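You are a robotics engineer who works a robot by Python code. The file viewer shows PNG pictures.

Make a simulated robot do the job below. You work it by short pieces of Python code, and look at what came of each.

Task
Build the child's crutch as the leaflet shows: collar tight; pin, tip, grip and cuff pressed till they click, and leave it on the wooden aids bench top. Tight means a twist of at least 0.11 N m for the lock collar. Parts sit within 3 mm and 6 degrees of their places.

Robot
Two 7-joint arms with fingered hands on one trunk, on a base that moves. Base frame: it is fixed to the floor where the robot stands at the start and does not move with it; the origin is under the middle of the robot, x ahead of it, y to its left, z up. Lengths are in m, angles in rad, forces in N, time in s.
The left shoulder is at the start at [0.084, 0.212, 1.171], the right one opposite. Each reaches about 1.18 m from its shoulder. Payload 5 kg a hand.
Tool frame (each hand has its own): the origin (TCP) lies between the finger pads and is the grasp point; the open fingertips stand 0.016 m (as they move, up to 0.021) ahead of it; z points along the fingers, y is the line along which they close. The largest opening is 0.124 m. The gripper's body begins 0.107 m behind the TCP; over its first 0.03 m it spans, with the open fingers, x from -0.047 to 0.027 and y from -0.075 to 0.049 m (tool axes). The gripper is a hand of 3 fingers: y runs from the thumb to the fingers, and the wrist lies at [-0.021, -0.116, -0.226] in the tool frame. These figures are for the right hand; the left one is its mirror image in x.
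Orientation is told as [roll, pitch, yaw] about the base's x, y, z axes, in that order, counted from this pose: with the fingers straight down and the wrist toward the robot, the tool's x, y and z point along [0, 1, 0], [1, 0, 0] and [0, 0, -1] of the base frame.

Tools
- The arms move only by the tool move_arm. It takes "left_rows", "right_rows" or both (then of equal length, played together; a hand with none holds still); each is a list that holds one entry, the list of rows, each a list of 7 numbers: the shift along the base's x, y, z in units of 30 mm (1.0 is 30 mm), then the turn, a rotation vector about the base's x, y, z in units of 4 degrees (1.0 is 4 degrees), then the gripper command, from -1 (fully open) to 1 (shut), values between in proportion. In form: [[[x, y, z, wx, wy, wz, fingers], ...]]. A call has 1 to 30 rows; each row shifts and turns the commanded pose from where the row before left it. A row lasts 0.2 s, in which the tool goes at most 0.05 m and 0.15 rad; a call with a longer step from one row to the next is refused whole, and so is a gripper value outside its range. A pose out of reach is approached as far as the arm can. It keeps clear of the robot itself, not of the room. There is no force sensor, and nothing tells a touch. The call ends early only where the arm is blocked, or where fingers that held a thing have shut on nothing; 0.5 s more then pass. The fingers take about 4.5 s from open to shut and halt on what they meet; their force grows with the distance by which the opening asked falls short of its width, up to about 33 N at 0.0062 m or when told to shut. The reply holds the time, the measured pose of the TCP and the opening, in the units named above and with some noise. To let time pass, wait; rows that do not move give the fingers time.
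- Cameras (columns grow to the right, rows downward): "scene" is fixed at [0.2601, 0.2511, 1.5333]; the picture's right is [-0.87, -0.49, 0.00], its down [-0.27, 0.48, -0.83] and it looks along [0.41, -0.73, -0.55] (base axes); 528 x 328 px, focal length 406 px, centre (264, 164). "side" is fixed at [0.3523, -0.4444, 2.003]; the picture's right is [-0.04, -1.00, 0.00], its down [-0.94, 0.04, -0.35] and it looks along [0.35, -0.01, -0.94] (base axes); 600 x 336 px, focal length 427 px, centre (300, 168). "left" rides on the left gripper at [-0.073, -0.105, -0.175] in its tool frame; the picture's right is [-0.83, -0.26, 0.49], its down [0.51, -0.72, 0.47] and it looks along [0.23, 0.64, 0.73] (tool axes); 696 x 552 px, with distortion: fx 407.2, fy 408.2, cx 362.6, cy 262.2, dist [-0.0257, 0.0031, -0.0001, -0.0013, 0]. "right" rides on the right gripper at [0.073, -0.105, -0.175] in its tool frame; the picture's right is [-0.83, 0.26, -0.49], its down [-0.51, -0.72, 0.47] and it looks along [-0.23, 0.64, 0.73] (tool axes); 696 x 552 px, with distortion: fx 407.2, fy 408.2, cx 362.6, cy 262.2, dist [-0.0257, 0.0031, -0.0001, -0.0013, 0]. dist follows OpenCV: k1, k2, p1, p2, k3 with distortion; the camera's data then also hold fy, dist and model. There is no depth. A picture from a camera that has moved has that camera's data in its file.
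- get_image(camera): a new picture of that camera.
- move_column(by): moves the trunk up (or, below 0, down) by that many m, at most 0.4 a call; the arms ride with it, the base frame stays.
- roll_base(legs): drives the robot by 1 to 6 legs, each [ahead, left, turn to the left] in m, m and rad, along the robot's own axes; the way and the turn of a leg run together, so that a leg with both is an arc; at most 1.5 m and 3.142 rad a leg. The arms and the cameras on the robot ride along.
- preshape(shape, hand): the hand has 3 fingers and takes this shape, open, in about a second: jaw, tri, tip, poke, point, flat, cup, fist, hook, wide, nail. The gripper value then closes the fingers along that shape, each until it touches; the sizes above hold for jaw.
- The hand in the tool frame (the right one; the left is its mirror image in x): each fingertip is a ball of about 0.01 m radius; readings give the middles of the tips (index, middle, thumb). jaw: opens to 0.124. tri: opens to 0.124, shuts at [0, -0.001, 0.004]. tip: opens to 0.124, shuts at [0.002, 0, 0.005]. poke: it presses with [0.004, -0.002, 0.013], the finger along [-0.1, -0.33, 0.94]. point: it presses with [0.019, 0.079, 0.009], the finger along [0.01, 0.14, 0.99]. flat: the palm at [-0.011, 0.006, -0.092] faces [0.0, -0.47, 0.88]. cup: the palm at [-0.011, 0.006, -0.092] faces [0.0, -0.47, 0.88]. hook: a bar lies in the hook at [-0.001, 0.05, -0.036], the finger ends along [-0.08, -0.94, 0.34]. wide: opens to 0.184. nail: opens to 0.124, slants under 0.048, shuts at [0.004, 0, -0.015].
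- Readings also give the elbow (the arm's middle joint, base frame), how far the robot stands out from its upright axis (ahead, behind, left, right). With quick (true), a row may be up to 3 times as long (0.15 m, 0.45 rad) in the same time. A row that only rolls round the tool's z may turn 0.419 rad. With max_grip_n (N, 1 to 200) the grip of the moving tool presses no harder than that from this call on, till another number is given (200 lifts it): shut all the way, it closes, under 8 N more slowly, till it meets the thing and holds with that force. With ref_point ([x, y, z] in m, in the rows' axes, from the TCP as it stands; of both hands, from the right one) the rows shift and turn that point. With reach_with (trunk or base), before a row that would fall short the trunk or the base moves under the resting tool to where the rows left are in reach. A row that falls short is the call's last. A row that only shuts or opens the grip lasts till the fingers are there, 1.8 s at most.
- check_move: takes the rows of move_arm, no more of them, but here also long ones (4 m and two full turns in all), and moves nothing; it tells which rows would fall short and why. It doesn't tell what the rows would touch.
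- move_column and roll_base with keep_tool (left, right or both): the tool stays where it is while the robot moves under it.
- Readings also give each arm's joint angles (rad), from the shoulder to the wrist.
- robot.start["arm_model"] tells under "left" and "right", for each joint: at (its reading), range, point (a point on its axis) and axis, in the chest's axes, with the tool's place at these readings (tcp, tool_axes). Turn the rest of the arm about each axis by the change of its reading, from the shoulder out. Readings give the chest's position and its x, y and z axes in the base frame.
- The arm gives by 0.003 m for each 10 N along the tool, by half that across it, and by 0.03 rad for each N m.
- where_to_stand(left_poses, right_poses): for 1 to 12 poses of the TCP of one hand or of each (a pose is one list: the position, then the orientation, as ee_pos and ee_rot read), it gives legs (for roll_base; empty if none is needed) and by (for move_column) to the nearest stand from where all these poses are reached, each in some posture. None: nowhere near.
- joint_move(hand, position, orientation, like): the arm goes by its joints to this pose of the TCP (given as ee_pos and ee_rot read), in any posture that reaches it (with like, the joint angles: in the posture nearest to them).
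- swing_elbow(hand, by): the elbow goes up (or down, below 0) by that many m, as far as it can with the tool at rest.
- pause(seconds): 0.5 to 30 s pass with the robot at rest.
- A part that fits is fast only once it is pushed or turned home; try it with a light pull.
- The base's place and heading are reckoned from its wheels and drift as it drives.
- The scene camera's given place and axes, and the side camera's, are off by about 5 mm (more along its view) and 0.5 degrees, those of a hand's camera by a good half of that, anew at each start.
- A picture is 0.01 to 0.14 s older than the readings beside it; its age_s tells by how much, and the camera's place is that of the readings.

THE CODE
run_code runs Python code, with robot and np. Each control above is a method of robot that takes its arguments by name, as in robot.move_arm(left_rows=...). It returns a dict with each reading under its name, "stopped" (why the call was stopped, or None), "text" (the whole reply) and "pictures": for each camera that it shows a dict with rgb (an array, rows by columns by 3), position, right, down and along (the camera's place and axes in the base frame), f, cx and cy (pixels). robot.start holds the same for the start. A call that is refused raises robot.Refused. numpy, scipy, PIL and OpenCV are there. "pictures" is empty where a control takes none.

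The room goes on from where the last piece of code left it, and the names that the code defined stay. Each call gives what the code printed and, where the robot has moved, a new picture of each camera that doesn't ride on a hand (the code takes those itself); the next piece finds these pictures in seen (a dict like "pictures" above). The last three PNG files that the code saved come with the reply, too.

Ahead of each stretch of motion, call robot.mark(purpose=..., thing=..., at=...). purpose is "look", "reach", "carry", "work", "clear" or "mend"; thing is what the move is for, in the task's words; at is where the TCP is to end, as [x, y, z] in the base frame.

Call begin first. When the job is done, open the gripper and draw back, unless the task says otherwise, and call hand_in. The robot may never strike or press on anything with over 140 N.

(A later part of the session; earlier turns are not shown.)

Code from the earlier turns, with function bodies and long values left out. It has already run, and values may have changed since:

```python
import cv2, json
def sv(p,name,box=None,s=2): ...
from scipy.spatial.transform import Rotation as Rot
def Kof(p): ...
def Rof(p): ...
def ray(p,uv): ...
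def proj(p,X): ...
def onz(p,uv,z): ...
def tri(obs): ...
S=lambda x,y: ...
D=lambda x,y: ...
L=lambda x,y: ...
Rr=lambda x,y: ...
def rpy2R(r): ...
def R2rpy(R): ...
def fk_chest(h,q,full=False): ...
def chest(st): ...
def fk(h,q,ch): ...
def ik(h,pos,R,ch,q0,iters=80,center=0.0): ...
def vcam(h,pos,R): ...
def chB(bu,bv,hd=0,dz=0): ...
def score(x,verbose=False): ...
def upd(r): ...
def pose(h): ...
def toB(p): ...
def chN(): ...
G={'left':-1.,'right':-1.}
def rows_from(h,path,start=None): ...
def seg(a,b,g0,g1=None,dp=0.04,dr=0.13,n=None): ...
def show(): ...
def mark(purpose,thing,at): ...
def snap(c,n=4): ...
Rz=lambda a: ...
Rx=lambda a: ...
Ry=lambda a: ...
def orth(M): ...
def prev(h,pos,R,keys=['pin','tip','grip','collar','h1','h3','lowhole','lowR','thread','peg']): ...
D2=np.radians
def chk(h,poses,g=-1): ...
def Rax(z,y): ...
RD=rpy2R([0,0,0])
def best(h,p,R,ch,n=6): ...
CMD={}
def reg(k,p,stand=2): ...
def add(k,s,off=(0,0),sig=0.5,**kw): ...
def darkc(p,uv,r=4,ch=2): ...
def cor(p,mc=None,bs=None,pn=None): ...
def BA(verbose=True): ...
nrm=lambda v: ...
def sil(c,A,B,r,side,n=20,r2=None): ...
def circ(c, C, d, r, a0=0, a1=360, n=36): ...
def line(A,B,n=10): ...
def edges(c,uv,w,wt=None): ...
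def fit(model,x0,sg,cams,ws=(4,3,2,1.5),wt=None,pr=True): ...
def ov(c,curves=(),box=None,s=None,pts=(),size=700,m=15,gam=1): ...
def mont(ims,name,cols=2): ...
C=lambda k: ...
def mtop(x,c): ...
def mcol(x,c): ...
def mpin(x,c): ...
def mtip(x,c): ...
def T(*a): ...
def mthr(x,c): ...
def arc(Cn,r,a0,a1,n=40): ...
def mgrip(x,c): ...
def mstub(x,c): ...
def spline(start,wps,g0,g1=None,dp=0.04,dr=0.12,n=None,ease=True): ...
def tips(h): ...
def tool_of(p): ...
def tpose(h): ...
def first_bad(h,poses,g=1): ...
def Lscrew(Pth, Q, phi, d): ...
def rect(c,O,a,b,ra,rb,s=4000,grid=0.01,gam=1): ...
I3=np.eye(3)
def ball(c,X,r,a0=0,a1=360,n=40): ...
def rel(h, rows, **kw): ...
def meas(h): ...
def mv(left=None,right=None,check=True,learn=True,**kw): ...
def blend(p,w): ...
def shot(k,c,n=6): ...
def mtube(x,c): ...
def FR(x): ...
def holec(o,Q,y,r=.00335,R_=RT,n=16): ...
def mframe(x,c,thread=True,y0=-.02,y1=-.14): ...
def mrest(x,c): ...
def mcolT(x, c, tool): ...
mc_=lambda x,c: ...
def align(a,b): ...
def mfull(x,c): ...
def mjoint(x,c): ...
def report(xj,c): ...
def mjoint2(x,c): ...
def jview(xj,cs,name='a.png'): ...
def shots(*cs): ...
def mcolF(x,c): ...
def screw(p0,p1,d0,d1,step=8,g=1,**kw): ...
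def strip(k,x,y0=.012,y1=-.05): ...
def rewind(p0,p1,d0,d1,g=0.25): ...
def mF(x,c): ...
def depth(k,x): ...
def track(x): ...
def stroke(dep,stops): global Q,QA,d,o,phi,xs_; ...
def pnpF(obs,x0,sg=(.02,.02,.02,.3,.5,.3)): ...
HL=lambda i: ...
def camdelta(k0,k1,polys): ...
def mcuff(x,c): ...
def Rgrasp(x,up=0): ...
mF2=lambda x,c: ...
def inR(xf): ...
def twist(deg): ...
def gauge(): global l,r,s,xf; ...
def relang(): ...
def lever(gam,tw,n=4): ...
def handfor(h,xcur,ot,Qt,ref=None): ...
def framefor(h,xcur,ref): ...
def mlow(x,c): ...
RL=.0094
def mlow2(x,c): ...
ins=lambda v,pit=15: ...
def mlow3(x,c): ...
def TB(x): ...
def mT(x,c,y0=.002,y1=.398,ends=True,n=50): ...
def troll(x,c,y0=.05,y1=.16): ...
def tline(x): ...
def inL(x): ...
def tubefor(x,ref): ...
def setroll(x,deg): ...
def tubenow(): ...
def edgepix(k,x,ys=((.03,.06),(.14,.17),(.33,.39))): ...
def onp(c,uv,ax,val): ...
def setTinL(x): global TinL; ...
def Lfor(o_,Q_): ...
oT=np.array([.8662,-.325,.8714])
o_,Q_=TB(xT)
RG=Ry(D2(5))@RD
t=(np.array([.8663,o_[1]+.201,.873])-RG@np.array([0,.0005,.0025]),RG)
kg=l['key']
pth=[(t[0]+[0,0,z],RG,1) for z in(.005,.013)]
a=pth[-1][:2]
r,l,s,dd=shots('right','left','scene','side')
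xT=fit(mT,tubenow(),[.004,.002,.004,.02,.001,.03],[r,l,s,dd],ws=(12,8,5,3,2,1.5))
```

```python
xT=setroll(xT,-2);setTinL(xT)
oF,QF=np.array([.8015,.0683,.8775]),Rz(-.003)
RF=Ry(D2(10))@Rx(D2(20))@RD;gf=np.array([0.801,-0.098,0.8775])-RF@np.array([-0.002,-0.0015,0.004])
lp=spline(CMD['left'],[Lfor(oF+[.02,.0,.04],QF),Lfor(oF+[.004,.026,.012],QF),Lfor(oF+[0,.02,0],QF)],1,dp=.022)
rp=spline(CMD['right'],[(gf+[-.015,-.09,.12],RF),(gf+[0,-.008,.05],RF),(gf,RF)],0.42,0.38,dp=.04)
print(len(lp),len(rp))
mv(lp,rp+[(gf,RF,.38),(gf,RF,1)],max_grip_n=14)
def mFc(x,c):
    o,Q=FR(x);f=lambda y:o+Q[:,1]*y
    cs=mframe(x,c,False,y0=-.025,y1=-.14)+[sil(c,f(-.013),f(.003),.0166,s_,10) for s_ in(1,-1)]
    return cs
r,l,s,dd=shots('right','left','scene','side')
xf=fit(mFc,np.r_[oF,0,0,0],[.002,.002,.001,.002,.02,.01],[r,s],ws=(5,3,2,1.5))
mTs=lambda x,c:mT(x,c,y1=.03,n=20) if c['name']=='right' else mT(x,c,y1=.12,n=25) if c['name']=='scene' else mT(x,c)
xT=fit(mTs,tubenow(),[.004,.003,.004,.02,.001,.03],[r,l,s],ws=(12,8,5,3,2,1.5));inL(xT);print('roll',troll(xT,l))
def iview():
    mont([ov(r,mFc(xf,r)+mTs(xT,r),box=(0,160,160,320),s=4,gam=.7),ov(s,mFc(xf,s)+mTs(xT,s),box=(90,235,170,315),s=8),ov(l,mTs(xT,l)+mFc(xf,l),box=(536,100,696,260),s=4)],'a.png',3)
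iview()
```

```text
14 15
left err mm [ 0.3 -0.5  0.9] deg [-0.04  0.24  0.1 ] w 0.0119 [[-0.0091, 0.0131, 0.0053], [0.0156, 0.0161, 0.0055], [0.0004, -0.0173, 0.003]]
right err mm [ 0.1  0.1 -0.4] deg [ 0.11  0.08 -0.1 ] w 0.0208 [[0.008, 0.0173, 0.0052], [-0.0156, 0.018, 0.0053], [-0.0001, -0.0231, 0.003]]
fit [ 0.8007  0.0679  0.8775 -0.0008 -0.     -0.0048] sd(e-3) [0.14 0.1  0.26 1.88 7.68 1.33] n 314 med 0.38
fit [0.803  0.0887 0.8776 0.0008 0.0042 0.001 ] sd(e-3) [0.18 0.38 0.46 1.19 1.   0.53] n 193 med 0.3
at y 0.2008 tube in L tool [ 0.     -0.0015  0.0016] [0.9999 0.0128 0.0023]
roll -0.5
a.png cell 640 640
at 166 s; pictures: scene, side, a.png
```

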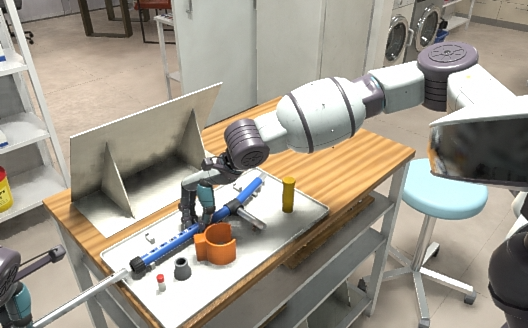

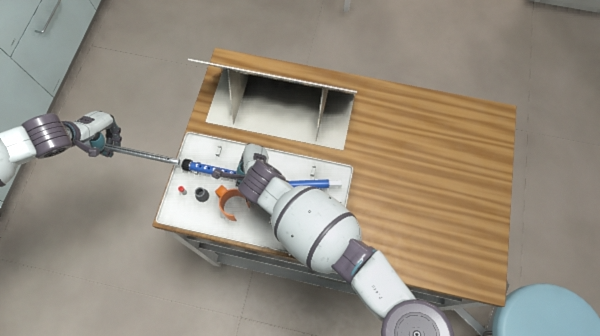

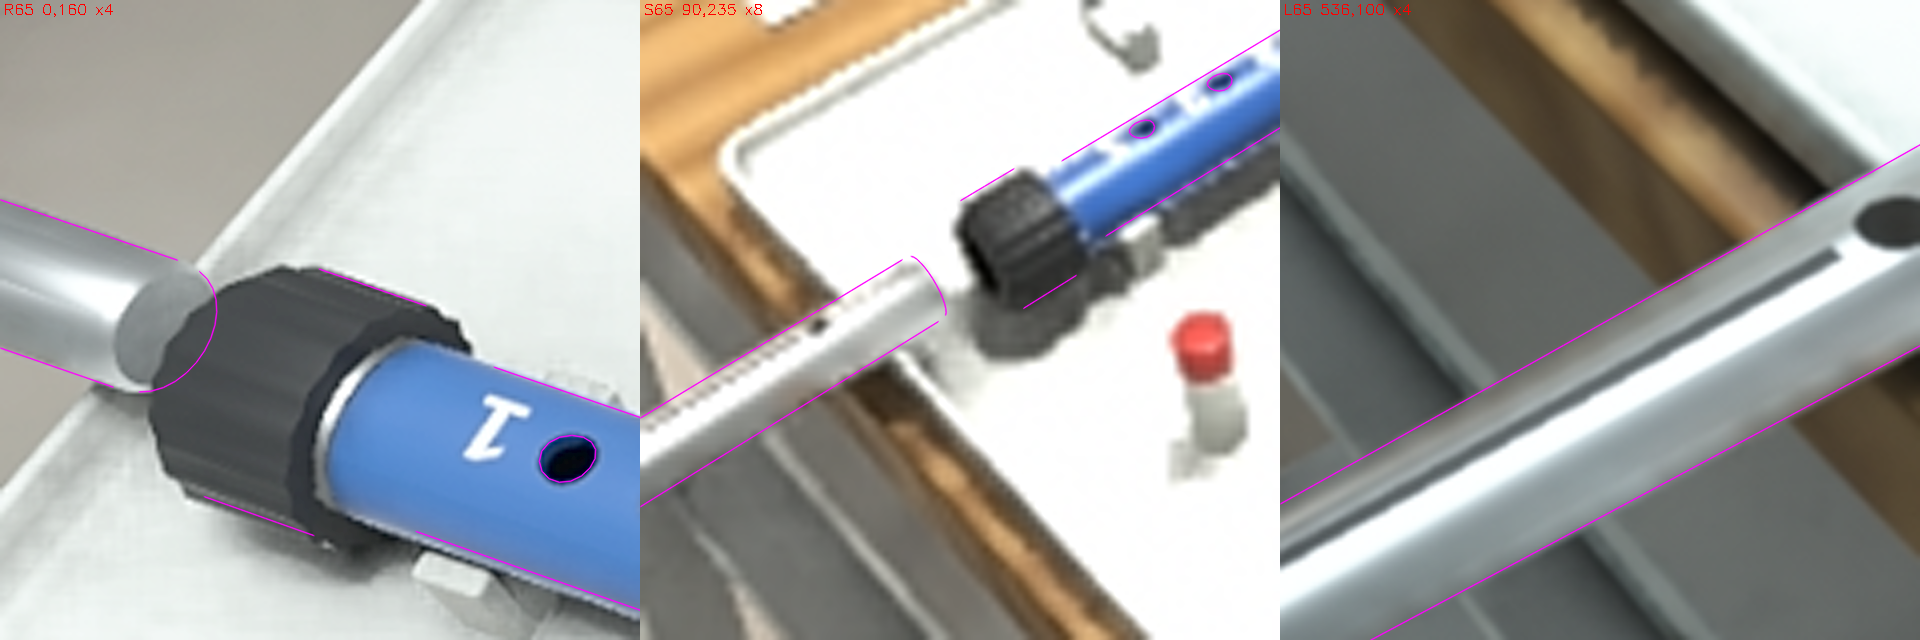

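```python
def mTs(x,c):
    o,Q=TB(x)
    if c['name']=='right': return mT(x,c,y1=.03,n=20,ends=False)+[circ(c,o,Q[:,1],RL-.0003,-80,80,24)]
    if c['name']=='scene': return mT(x,c,y1=.12,n=25)[:3]+[holec(o,Q,.03,R_=RL,n=8)]
    return mT(x,c)+[holec(o,Q,.03,R_=RL)]
xT=fit(mTs,xT,[.004,.003,.004,.02,.01,.03],[r,l,s],ws=(3,2,1.5));inL(xT)
def off():
    o,Q=FR(xf);a,B=TB(xT);print('tube end in frame',Q.T@(a-o),'rot deg',np.degrees(Rot.from_matrix(Q.T@B).as_rotvec()).round(2))
off()
def relmove(h,oc,Qc,ot,Qt):
    p,R=CMD[h];pm,Rm=meas(h);M=Qt@Qc.T;return p+(np.array(ot)+M@(pm-oc))-pm,M@R
def tubeto(y,dx=0,dz=0,roll=0):
    o,Q=FR(xf);return relmove('left',*TB(xT),o+Q@[dx,y,dz],Q@Ry(D2(roll)))
mv(spline(CMD['left'],[tubeto(.0125)],1,n=3),learn=False)
r,l,s=shots('right','left','scene')
xf=fit(mFc,xf,[.001,.001,.0005,.002,.02,.005],[r,s],ws=(3,2,1.5))
x0=np.r_[FR(xf)[0]+[0,.0125,0],xf[3:]]
xT=fit(mTs,x0,[.003,.003,.003,.02,.01,.03],[r,l,s],ws=(6,4,3,2,1.5));inL(xT);off();iview()
```

```text
fit [0.8031 0.0872 0.8773 0.004  0.0015 0.0023] sd(e-3) [0.08 0.1  0.14 0.54 8.85 0.33] n 223 med 0.3
at y 0.2024 tube in L tool [ 0.     -0.0017  0.0012] [ 0.9999  0.011  -0.0008]
tube end in frame [ 0.0024  0.0193 -0.0002] rot deg [0.28 0.09 0.41]
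left err mm [-0.2 -0.2 -0.1] deg [-0.1  -0.01  0.05] w 0.0119 [[-0.0091, 0.0131, 0.0053], [0.0156, 0.0161, 0.0055], [0.0004, -0.0173, 0.003]]
fit [ 0.8008  0.0677  0.8777 -0.0015  0.0014 -0.005 ] sd(e-3) [0.13 0.1  0.23 1.83 7.59 1.27] n 315 med 0.33
fit [ 0.8003  0.0805  0.8772 -0.0029 -0.0027 -0.0047] sd(e-3) [0.08 0.1  0.13 0.51 9.08 0.33] n 227 med 0.3
at y 0.2026 tube in L tool [ 0.     -0.0017  0.0011] [0.9999 0.0105 0.0002]
tube end in frame [-0.0006  0.0128 -0.0005] rot deg [-0.08 -0.24  0.02]
a.png cell 640 640
at 167 s; pictures: scene, side, a.png
```

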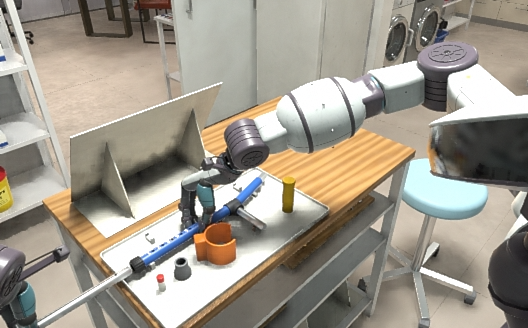

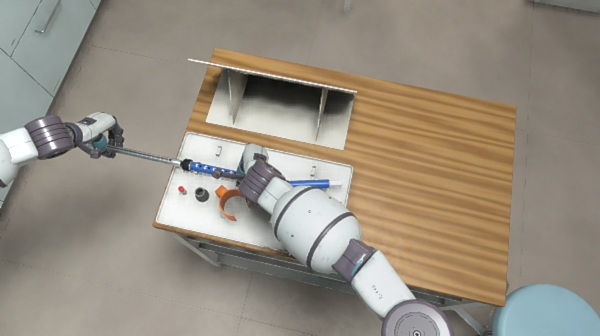

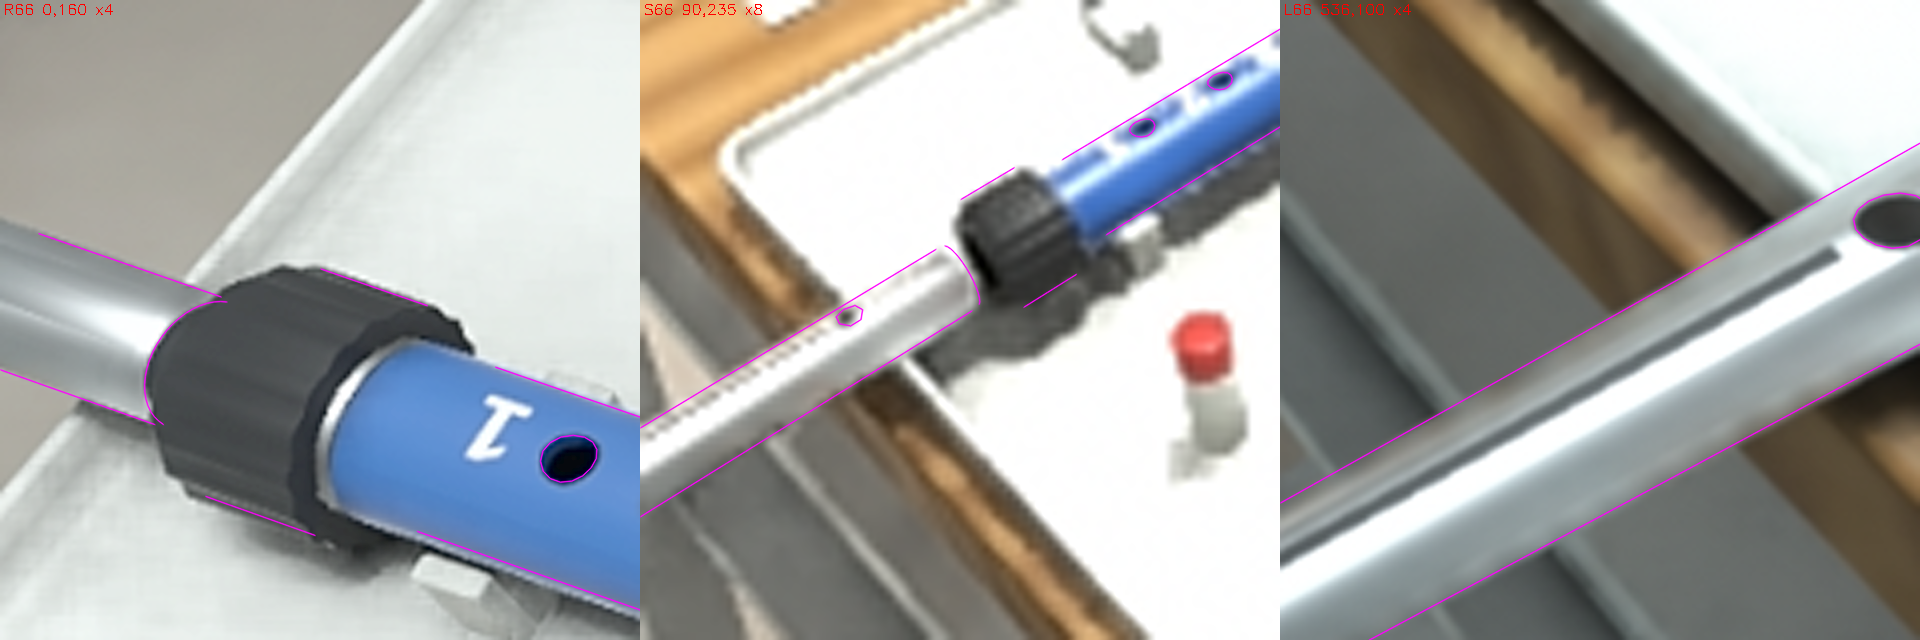

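```python
def mTi(x,c):
    o,Q=TB(x);yin=max(.002,.016-(FR(xf)[1].T@(xT0[:3]-FR(xf)[0]))[1])
    hl=[holec(o,Q,.03,R_=RL)] if yin<.026 else []
    if c['name']=='right': return mT(x,c,y0=yin,y1=yin+.025,n=20,ends=False)+hl
    if c['name']=='scene': return mT(x,c,y0=yin,y1=.13,n=25,ends=False)+hl
    return mT(x,c,y0=yin)[:2]+mT(x,c)[3:]+hl
def push(y,n,**kw):
    global r,l,s,xf,xT,xT0
    t=tubeto(y,**kw);mv(seg(CMD['left'],t,1,n=n),learn=False)
    r,l,s=shots('right','left','scene')
    xf=fit(mFc,xf,[.001,.003,.001,.004,.02,.005],[r,s],ws=(5,3,2,1.5))
    xT0=tubenow();xT=fit(mTi,xT0,[.003,.003,.003,.02,.01,.03],[r,l,s],ws=(8,5,3,2,1.5));inL(xT);off();iview();setTinL(xT)
setTinL(xT)
mark('work','lower tube',[.801,.146,.879])
t=tubeto(.010,dx=-.0001,dz=-.0002);mv([(*t,1)],learn=False);xT[:3]=FR(xf)[0]+FR(xf)[1]@[-.0001,.010,-.0002];xT[3:]=xf[3:]
push(.003,4,dx=-.0001,dz=-.0002)
```

```text
left err mm [ 0.7 -0.5  1. ] deg [ 0.19 -0.02  0.1 ] w 0.0119 [[-0.0091, 0.0131, 0.0053], [0.0156, 0.0161, 0.0055], [0.0004, -0.0173, 0.003]]
left err mm [ 0.5 -1.4  0.1] deg [0.13 0.01 0.13] w 0.0119 [[-0.0091, 0.0131, 0.0053], [0.0156, 0.0161, 0.0055], [0.0004, -0.0173, 0.003]]
fit [ 0.8009  0.0676  0.8776 -0.0028  0.0008 -0.0057] sd(e-3) [0.14 0.11 0.3  3.15 7.62 1.51] n 314 med 0.33
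fit [ 0.8005  0.07    0.8781 -0.0015  0.0038 -0.0076] sd(e-3) [0.09 0.12 0.18 0.63 8.52 0.37] n 220 med 0.33
at y 0.202 tube in L tool [ 0.     -0.0022  0.0007] [0.9999 0.0151 0.0036]
tube end in frame [-0.0004  0.0024  0.0006] rot deg [ 0.08  0.17 -0.11]
a.png cell 640 640
at 168 s; pictures: scene, side, a.png
```

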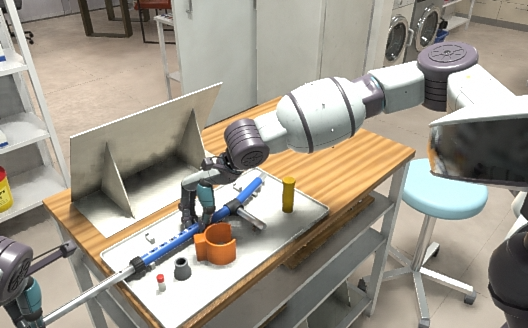

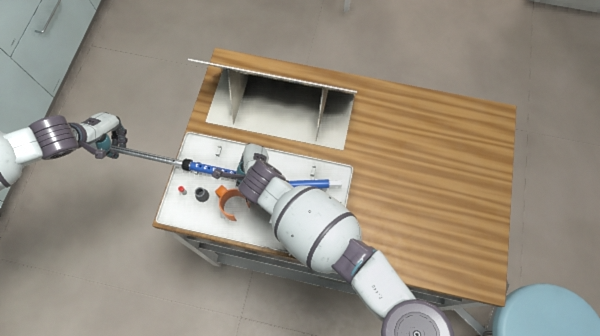

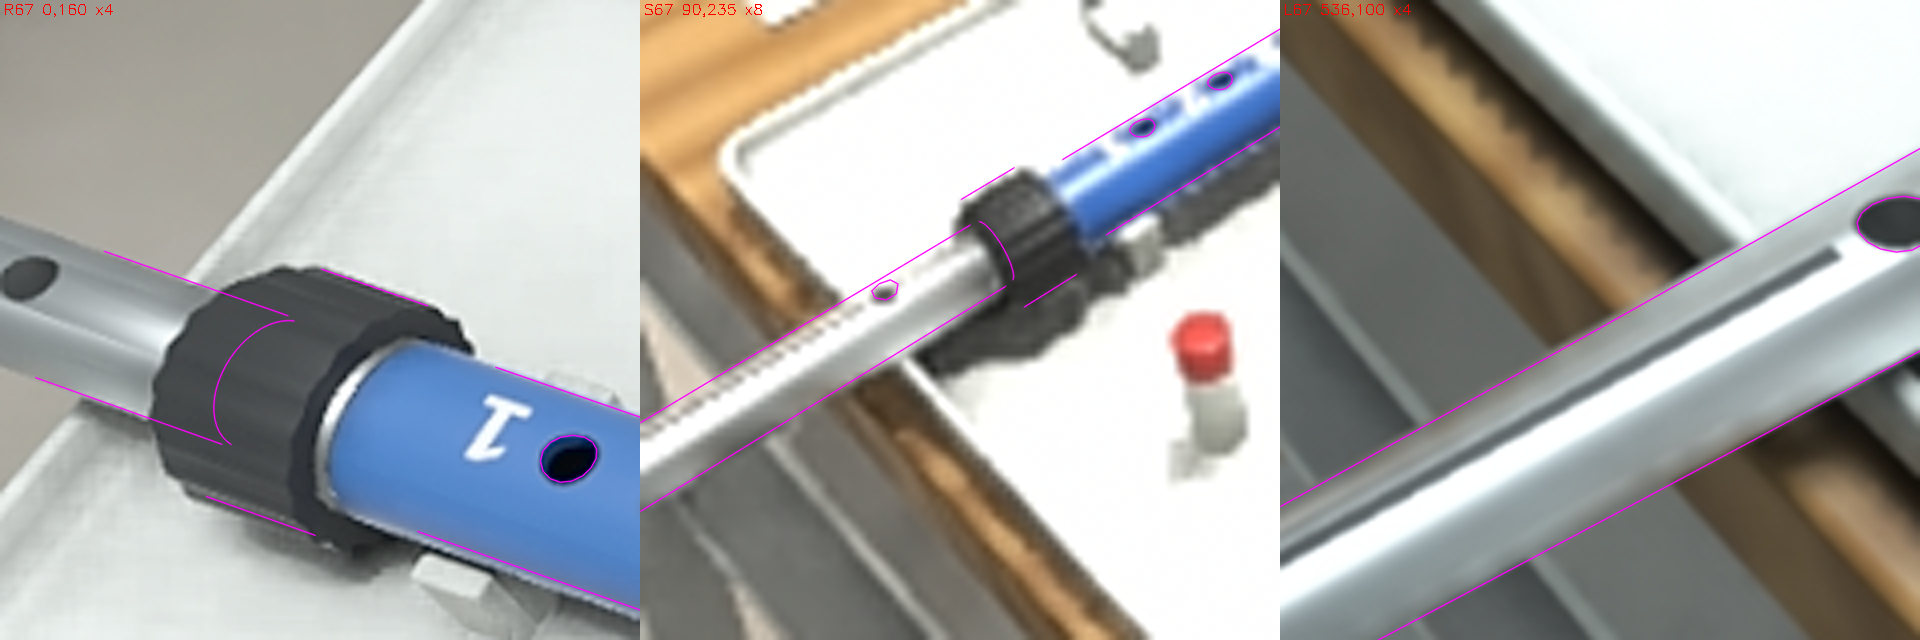

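```python
push(-.005,4)
if abs((FR(xf)[1].T@(xT[:3]-xf[:3]))[1]+.005)<.0015: push(-.02,5)
```

```text
left err mm [-0.7  0.   0.5] deg [-0.13 -0.17 -0.03] w 0.0119 [[-0.0091, 0.0131, 0.0053], [0.0156, 0.0161, 0.0055], [0.0004, -0.0173, 0.003]]
fit [ 0.8008  0.0676  0.8775 -0.0041  0.0003 -0.0064] sd(e-3) [0.14 0.11 0.3  3.14 7.61 1.51] n 311 med 0.32
fit [ 0.8003  0.0638  0.8781 -0.0052 -0.0047 -0.0049] sd(e-3) [0.09 0.12 0.17 0.6  8.39 0.37] n 224 med 0.33
at y 0.2022 tube in L tool [ 0.     -0.0017  0.001 ] [0.9999 0.0112 0.002 ]
tube end in frame [-0.0006 -0.0038  0.0006] rot deg [-0.06 -0.29  0.09]
a.png cell 640 640
left err mm [ 0.7 -0.9  0.4] deg [ 0.12 -0.03 -0.04] w 0.0121 [[-0.0091, 0.0131, 0.0053], [0.0156, 0.0161, 0.0055], [0.0004, -0.0173, 0.003]]
fit [ 0.8011  0.0676  0.8774 -0.0046  0.0026 -0.0072] sd(e-3) [0.15 0.11 0.3  3.14 7.62 1.53] n 315 med 0.32
fit [ 0.8007  0.0451  0.8769  0.0009  0.0028 -0.0119] sd(e-3) [ 0.24  1.87  0.66  4.13 10.    1.65] n 186 med 0.18
at y 0.2039 tube in L tool [ 0.     -0.0021  0.0007] [0.9999 0.0164 0.0005]
tube end in frame [-0.0003 -0.0225 -0.0006] rot deg [ 0.31  0.01 -0.27]
a.png cell 640 640
at 171 s; pictures: scene, side, a.png
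```

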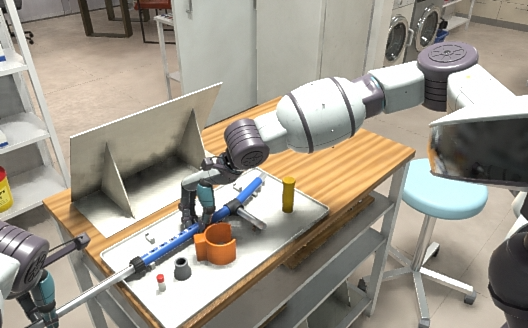

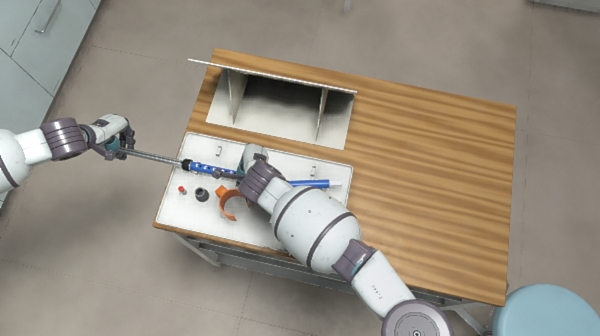

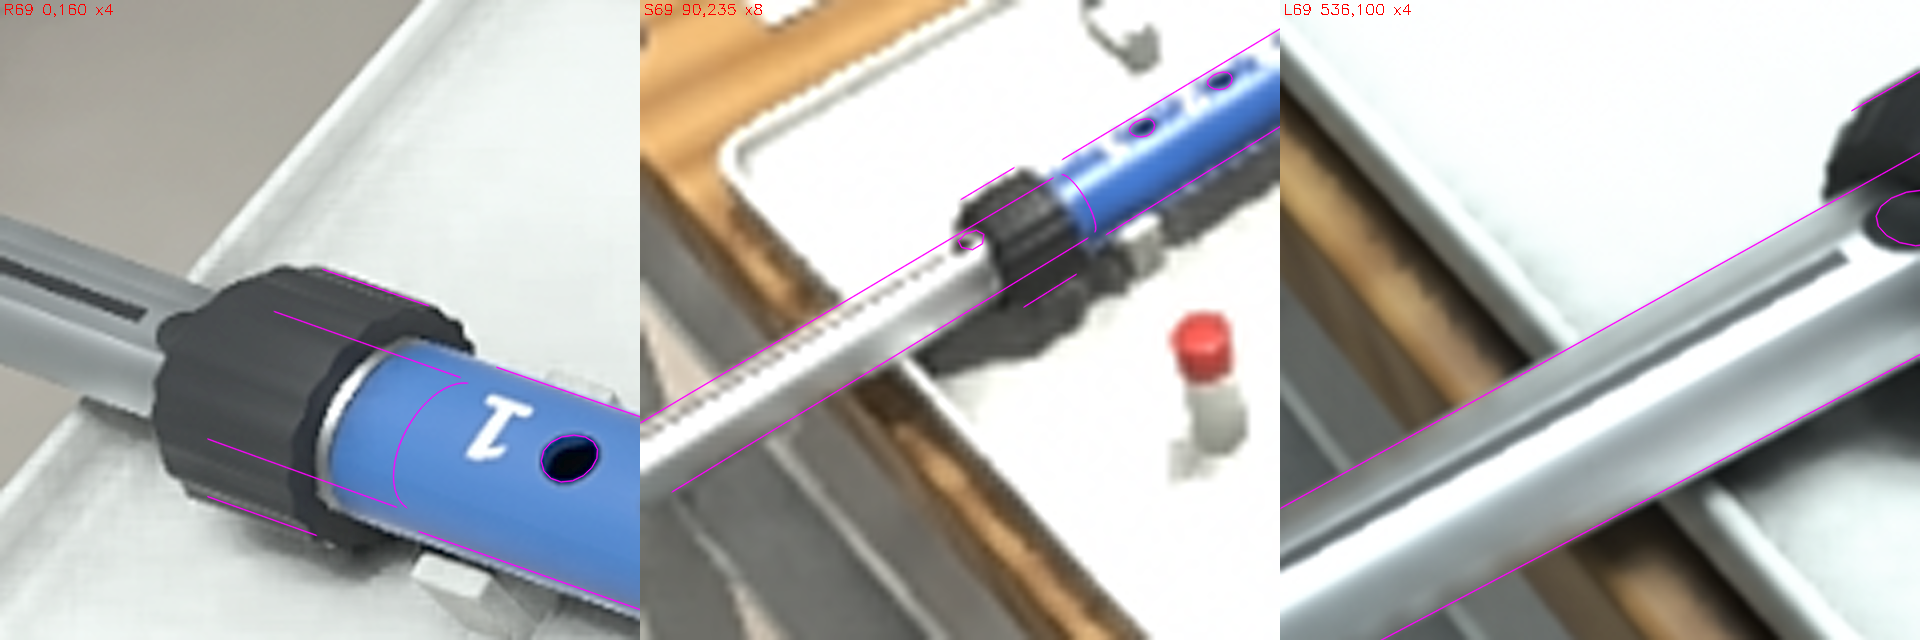

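```python
ax=nrm([0.004,1,-0.001])
t=(CMD['left'][0]-ax*.102,CMD['left'][1])
mv(spline(CMD['left'],[t],1,n=11),learn=False)
def holeview(cs,name='a.png'):
    o,Q=FR(xf)
    mont([rect(c,o+Q[:,2]*.0105,-Q[:,1],-Q[:,0],(.055,.135),(-.012,.012),s=20000,grid=.005,gam=.6) for c in cs],name,1)
r,l,s=shots('right','left','scene')
xf=fit(mFc,xf,[.001,.003,.001,.004,.02,.005],[r,s],ws=(3,2,1.5))
holeview([r,l]);mont([ov(c,box=(0,0,696,552),s=1) for c in(r,l)],'b.png')
```

```text
left err mm [-1.  -0.   0.8] deg [0.2  0.03 0.06] w 0.0121 [[-0.0091, 0.0131, 0.0053], [0.0156, 0.0161, 0.0055], [0.0004, -0.0173, 0.003]]
fit [ 0.8011  0.0682  0.8774 -0.0056  0.0212 -0.0081] sd(e-3) [0.15 0.12 0.33 3.22 8.15 1.54] n 311 med 0.42
a.png cell 1601 480
b.png cell 696 552
at 173 s; pictures: scene, side, a.png, b.png
```

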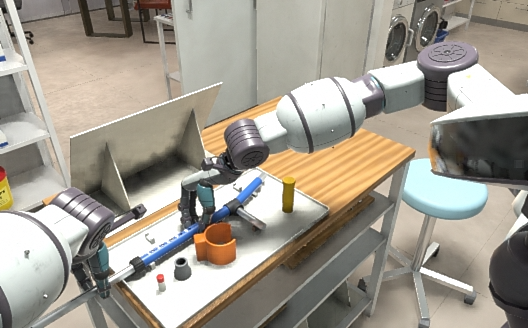

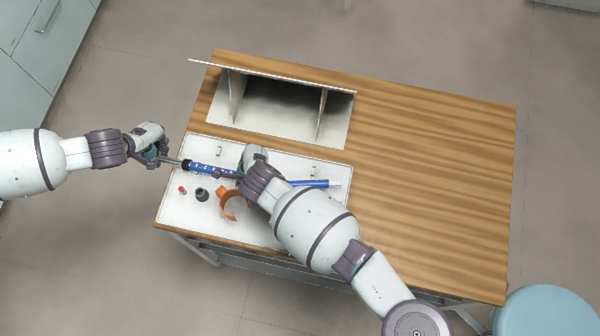

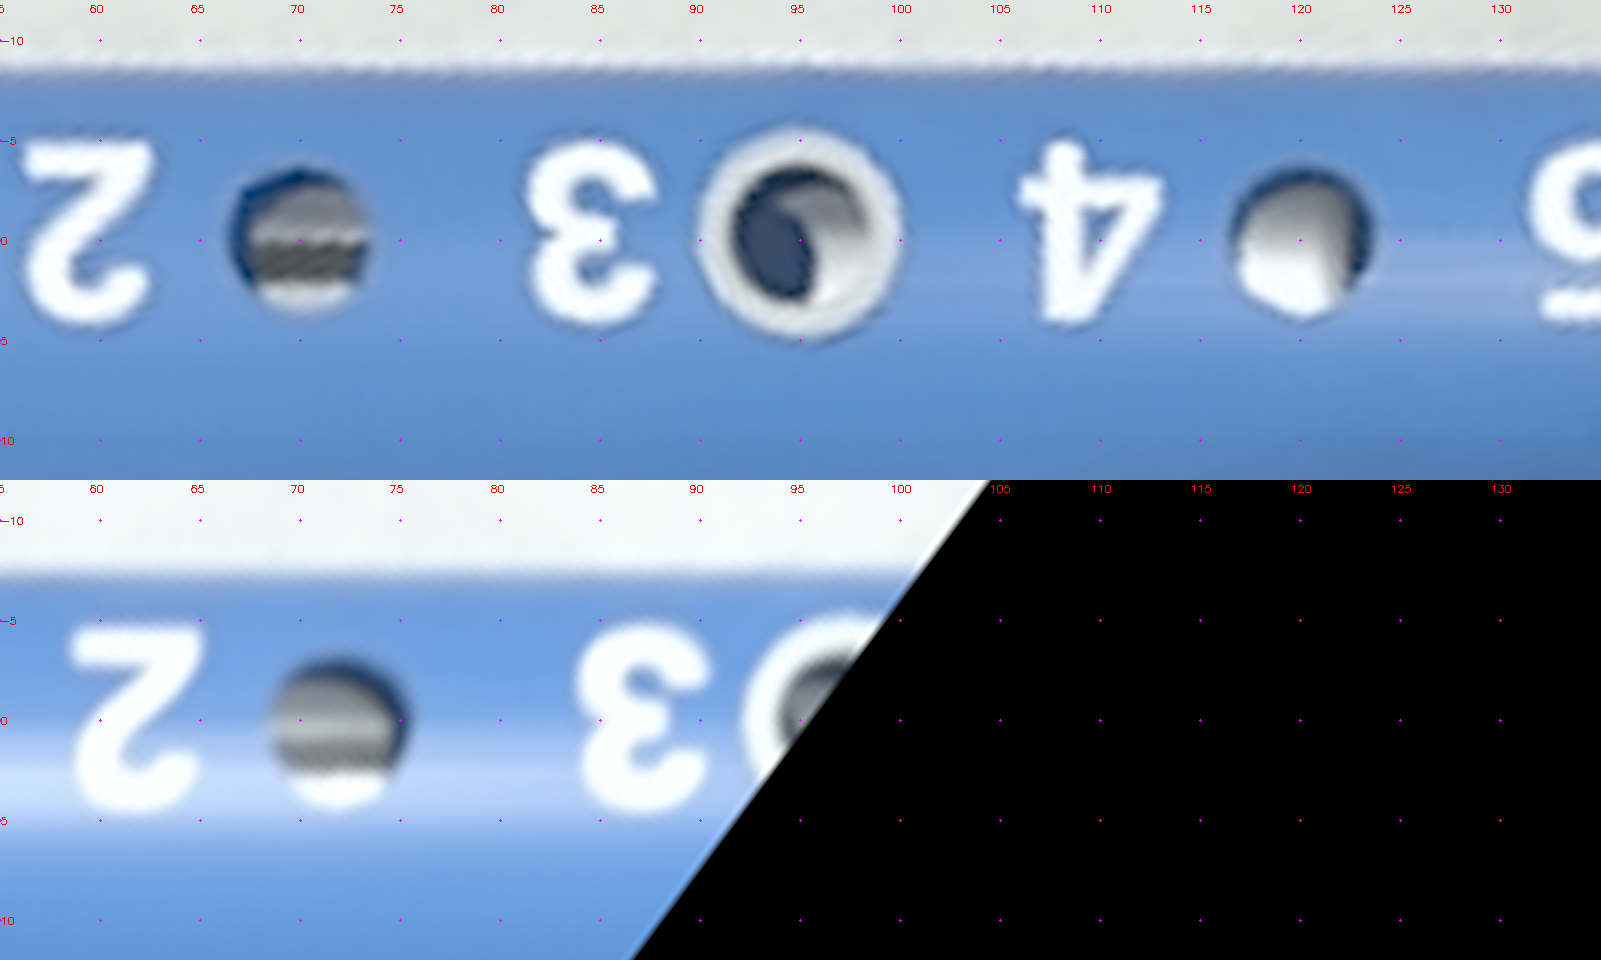

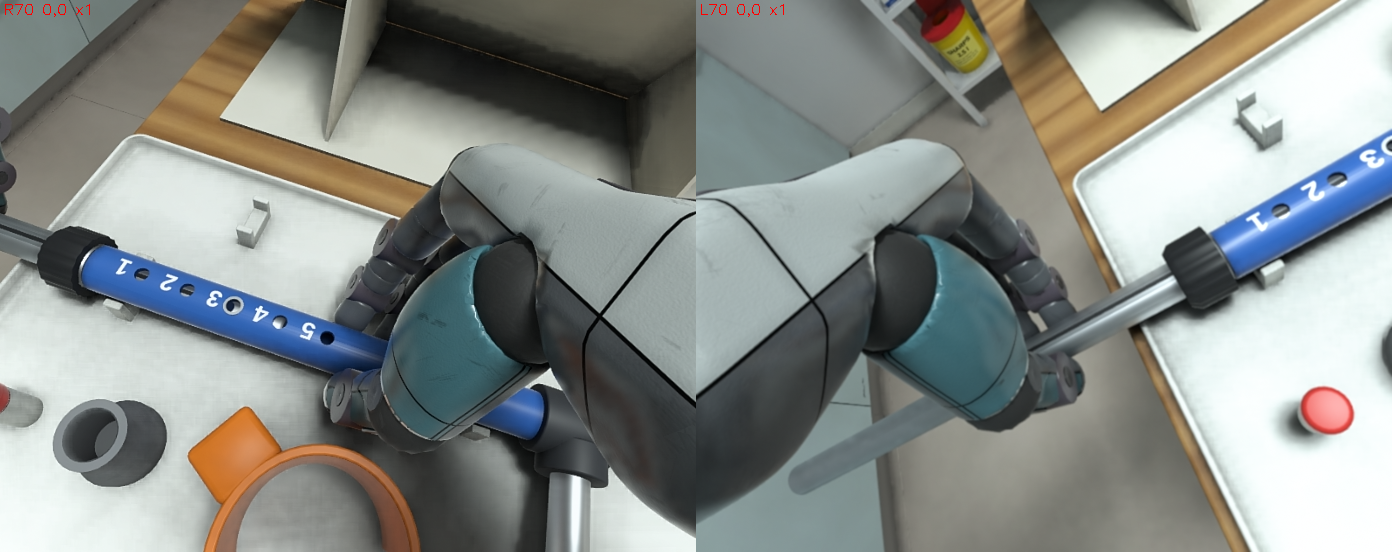

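```python
import inspect
show()
```

```text
t 173.2 stopped None base [0.0204, -0.0288, -0.265] chest [0.0851, -0.0449, 1.1883]
left [0.8029 0.1473 0.8777] [0.2 8.8 0.3] w 0.0121 q [2.332, 0.796, -1.979, 1.841, 1.168, -1.063, 1.203] elb [0.4668 0.5053 1.2381]
right [ 0.8026 -0.0967  0.8808] [20.1 10.  -0.2] w 0.0185 q [-0.859, 2.382, 1.194, 1.826, 1.258, -0.81, 1.368] elb [ 0.4755 -0.5413  1.2238]
at 173 s; pictures: none, as the robot has not moved
```

```python
r,l,s,dd=shots('right','left','scene','side')
holeview([r,l])
from PIL import Image
print(r.keys() if hasattr(r,'keys') else type(r))
print(CMD, G)
```

```text
a.png cell 1601 480
dict_keys(['position', 'right', 'down', 'along', 'f', 'cx', 'cy', 'fy', 'dist', 'model', 'age_s', 'rgb', 'name', 'stand', 'key', 'ee', 'tips', 'tool', 'cmd', 'raw'])
{'left': (array([0.8041, 0.1478, 0.8772]), array([[-0.0049,  0.9885, -0.1511],
       [ 1.    ,  0.0051,  0.001 ],
       [ 0.0018, -0.1511, -0.9885]])), 'right': (array([ 0.8033, -0.0975,  0.8816]), array([[ 0.0597,  0.9848, -0.1633],
       [ 0.9396, -0.0002,  0.3424],
       [ 0.3371, -0.1739, -0.9253]]))} {'left': 1, 'right': 1}
at 173 s; pictures: a.png
```

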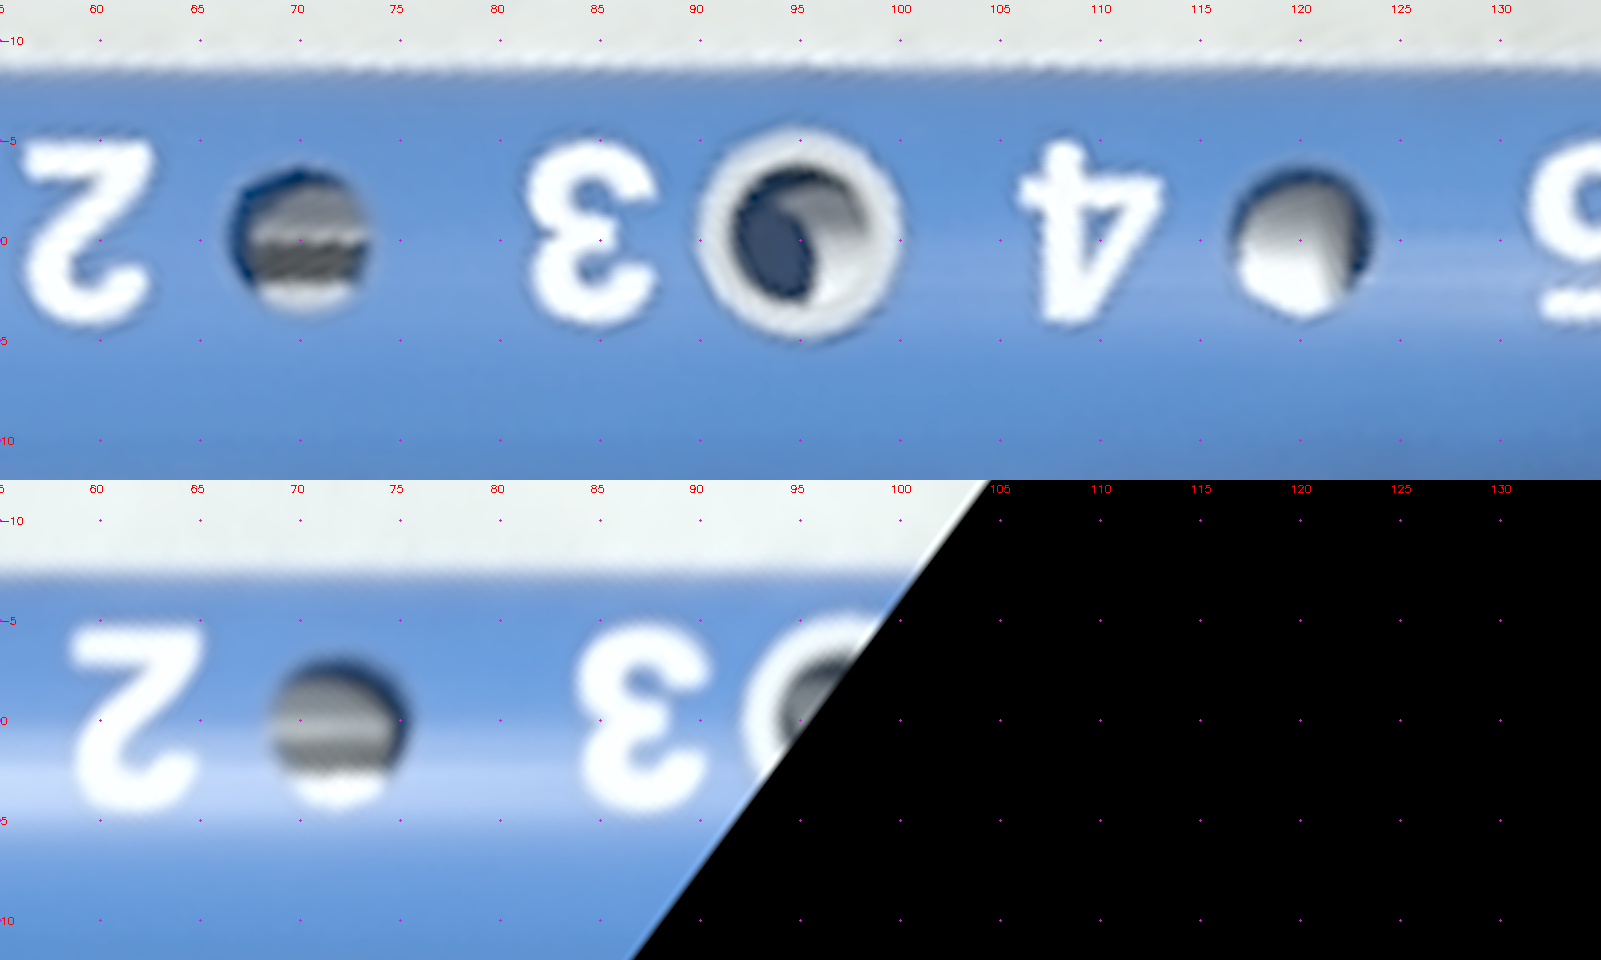

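```python
o,Q=FR(xf); print(o,Q)
for c in (r,l):
    for i in (1,2):
        H=o+Q@np.array([0,-0.0453-0.025*i,0.0118])
        d=Q.T@(np.array(c['position'])-H); print(c['key'],i,d, 'tan x',d[0]/d[2],'tan y',d[1]/d[2])
mont([cv2.resize(r['rgb'],None,fx=1.4,fy=1.4),cv2.resize(l['rgb'],None,fx=1.4,fy=1.4),cv2.resize(s['rgb'],None,fx=1.8,fy=1.8),cv2.resize(dd['rgb'],None,fx=1.6,fy=1.6)],'b.png')
```

```text
[0.8011 0.0682 0.8774] [[ 0.9997  0.0081  0.0212]
 [-0.0082  1.      0.0055]
 [-0.0212 -0.0057  0.9998]]
R71 1 [-0.0695 -0.0875  0.1934] tan x -0.35949833441591145 tan y -0.4524513645354101
R71 2 [-0.0695 -0.0625  0.1934] tan x -0.3594983344159116 tan y -0.3232141819345032
L71 1 [-0.0822  0.0722  0.1769] tan x -0.4646966914258412 tan y 0.4083167180024966
L71 2 [-0.0822  0.0972  0.1769] tan x -0.4646966914258414 tan y 0.5496064267535433
b.png cell 974 773
at 173 s; pictures: b.png
```

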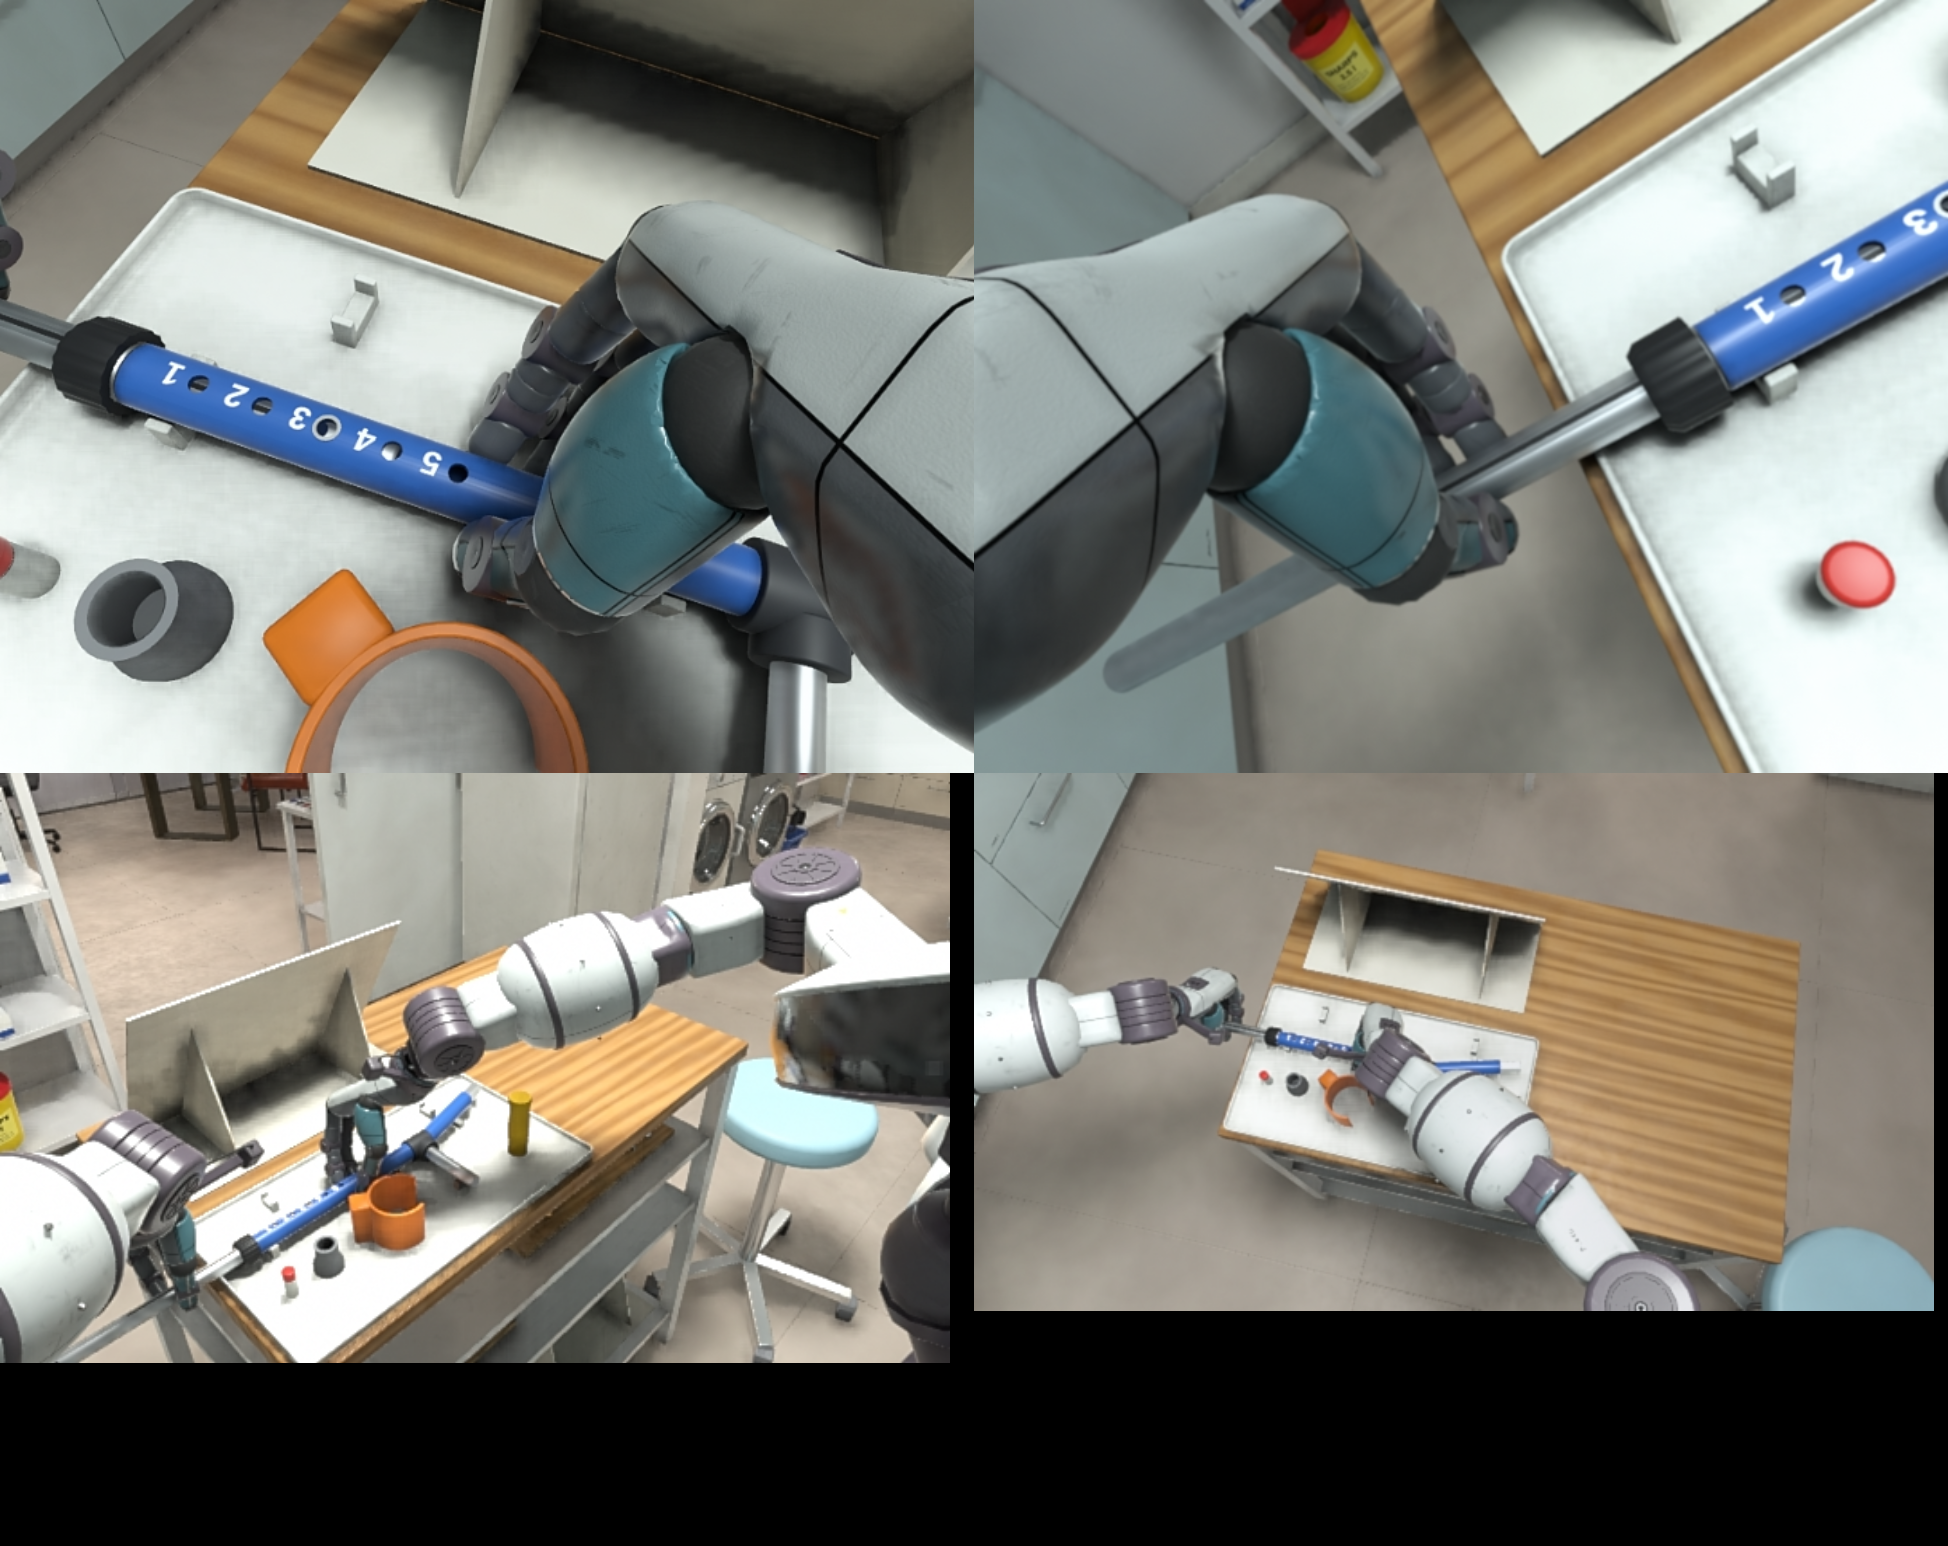

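```python
p,R=CMD['left']
tgt=(p-ax*0.0034,Ry(D2(2.0))@R) if False else None
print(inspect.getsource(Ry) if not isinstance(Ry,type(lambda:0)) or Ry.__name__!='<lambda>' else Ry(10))
```

```text
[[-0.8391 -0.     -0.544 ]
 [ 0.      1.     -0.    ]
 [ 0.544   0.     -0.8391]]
at 173 s; pictures: none, as the robot has not moved
```

```python
p,R=CMD['left']
tgt=(p-ax*0.0033,Ry(D2(2.0))@R)
mark('work','lower tube',tgt[0])
mv(seg((p,R),tgt,1,n=2),None,learn=False)
r,l=shots('right','left');holeview([r,l])
```

```text
left err mm [-0.4 -1.1 -0.3] deg [ 0.04 -0.07 -0.05] w 0.0121 [[-0.0091, 0.0131, 0.0053], [0.0156, 0.0161, 0.0055], [0.0004, -0.0173, 0.003]]
a.png cell 1601 480
at 174 s; pictures: scene, side, a.png
```

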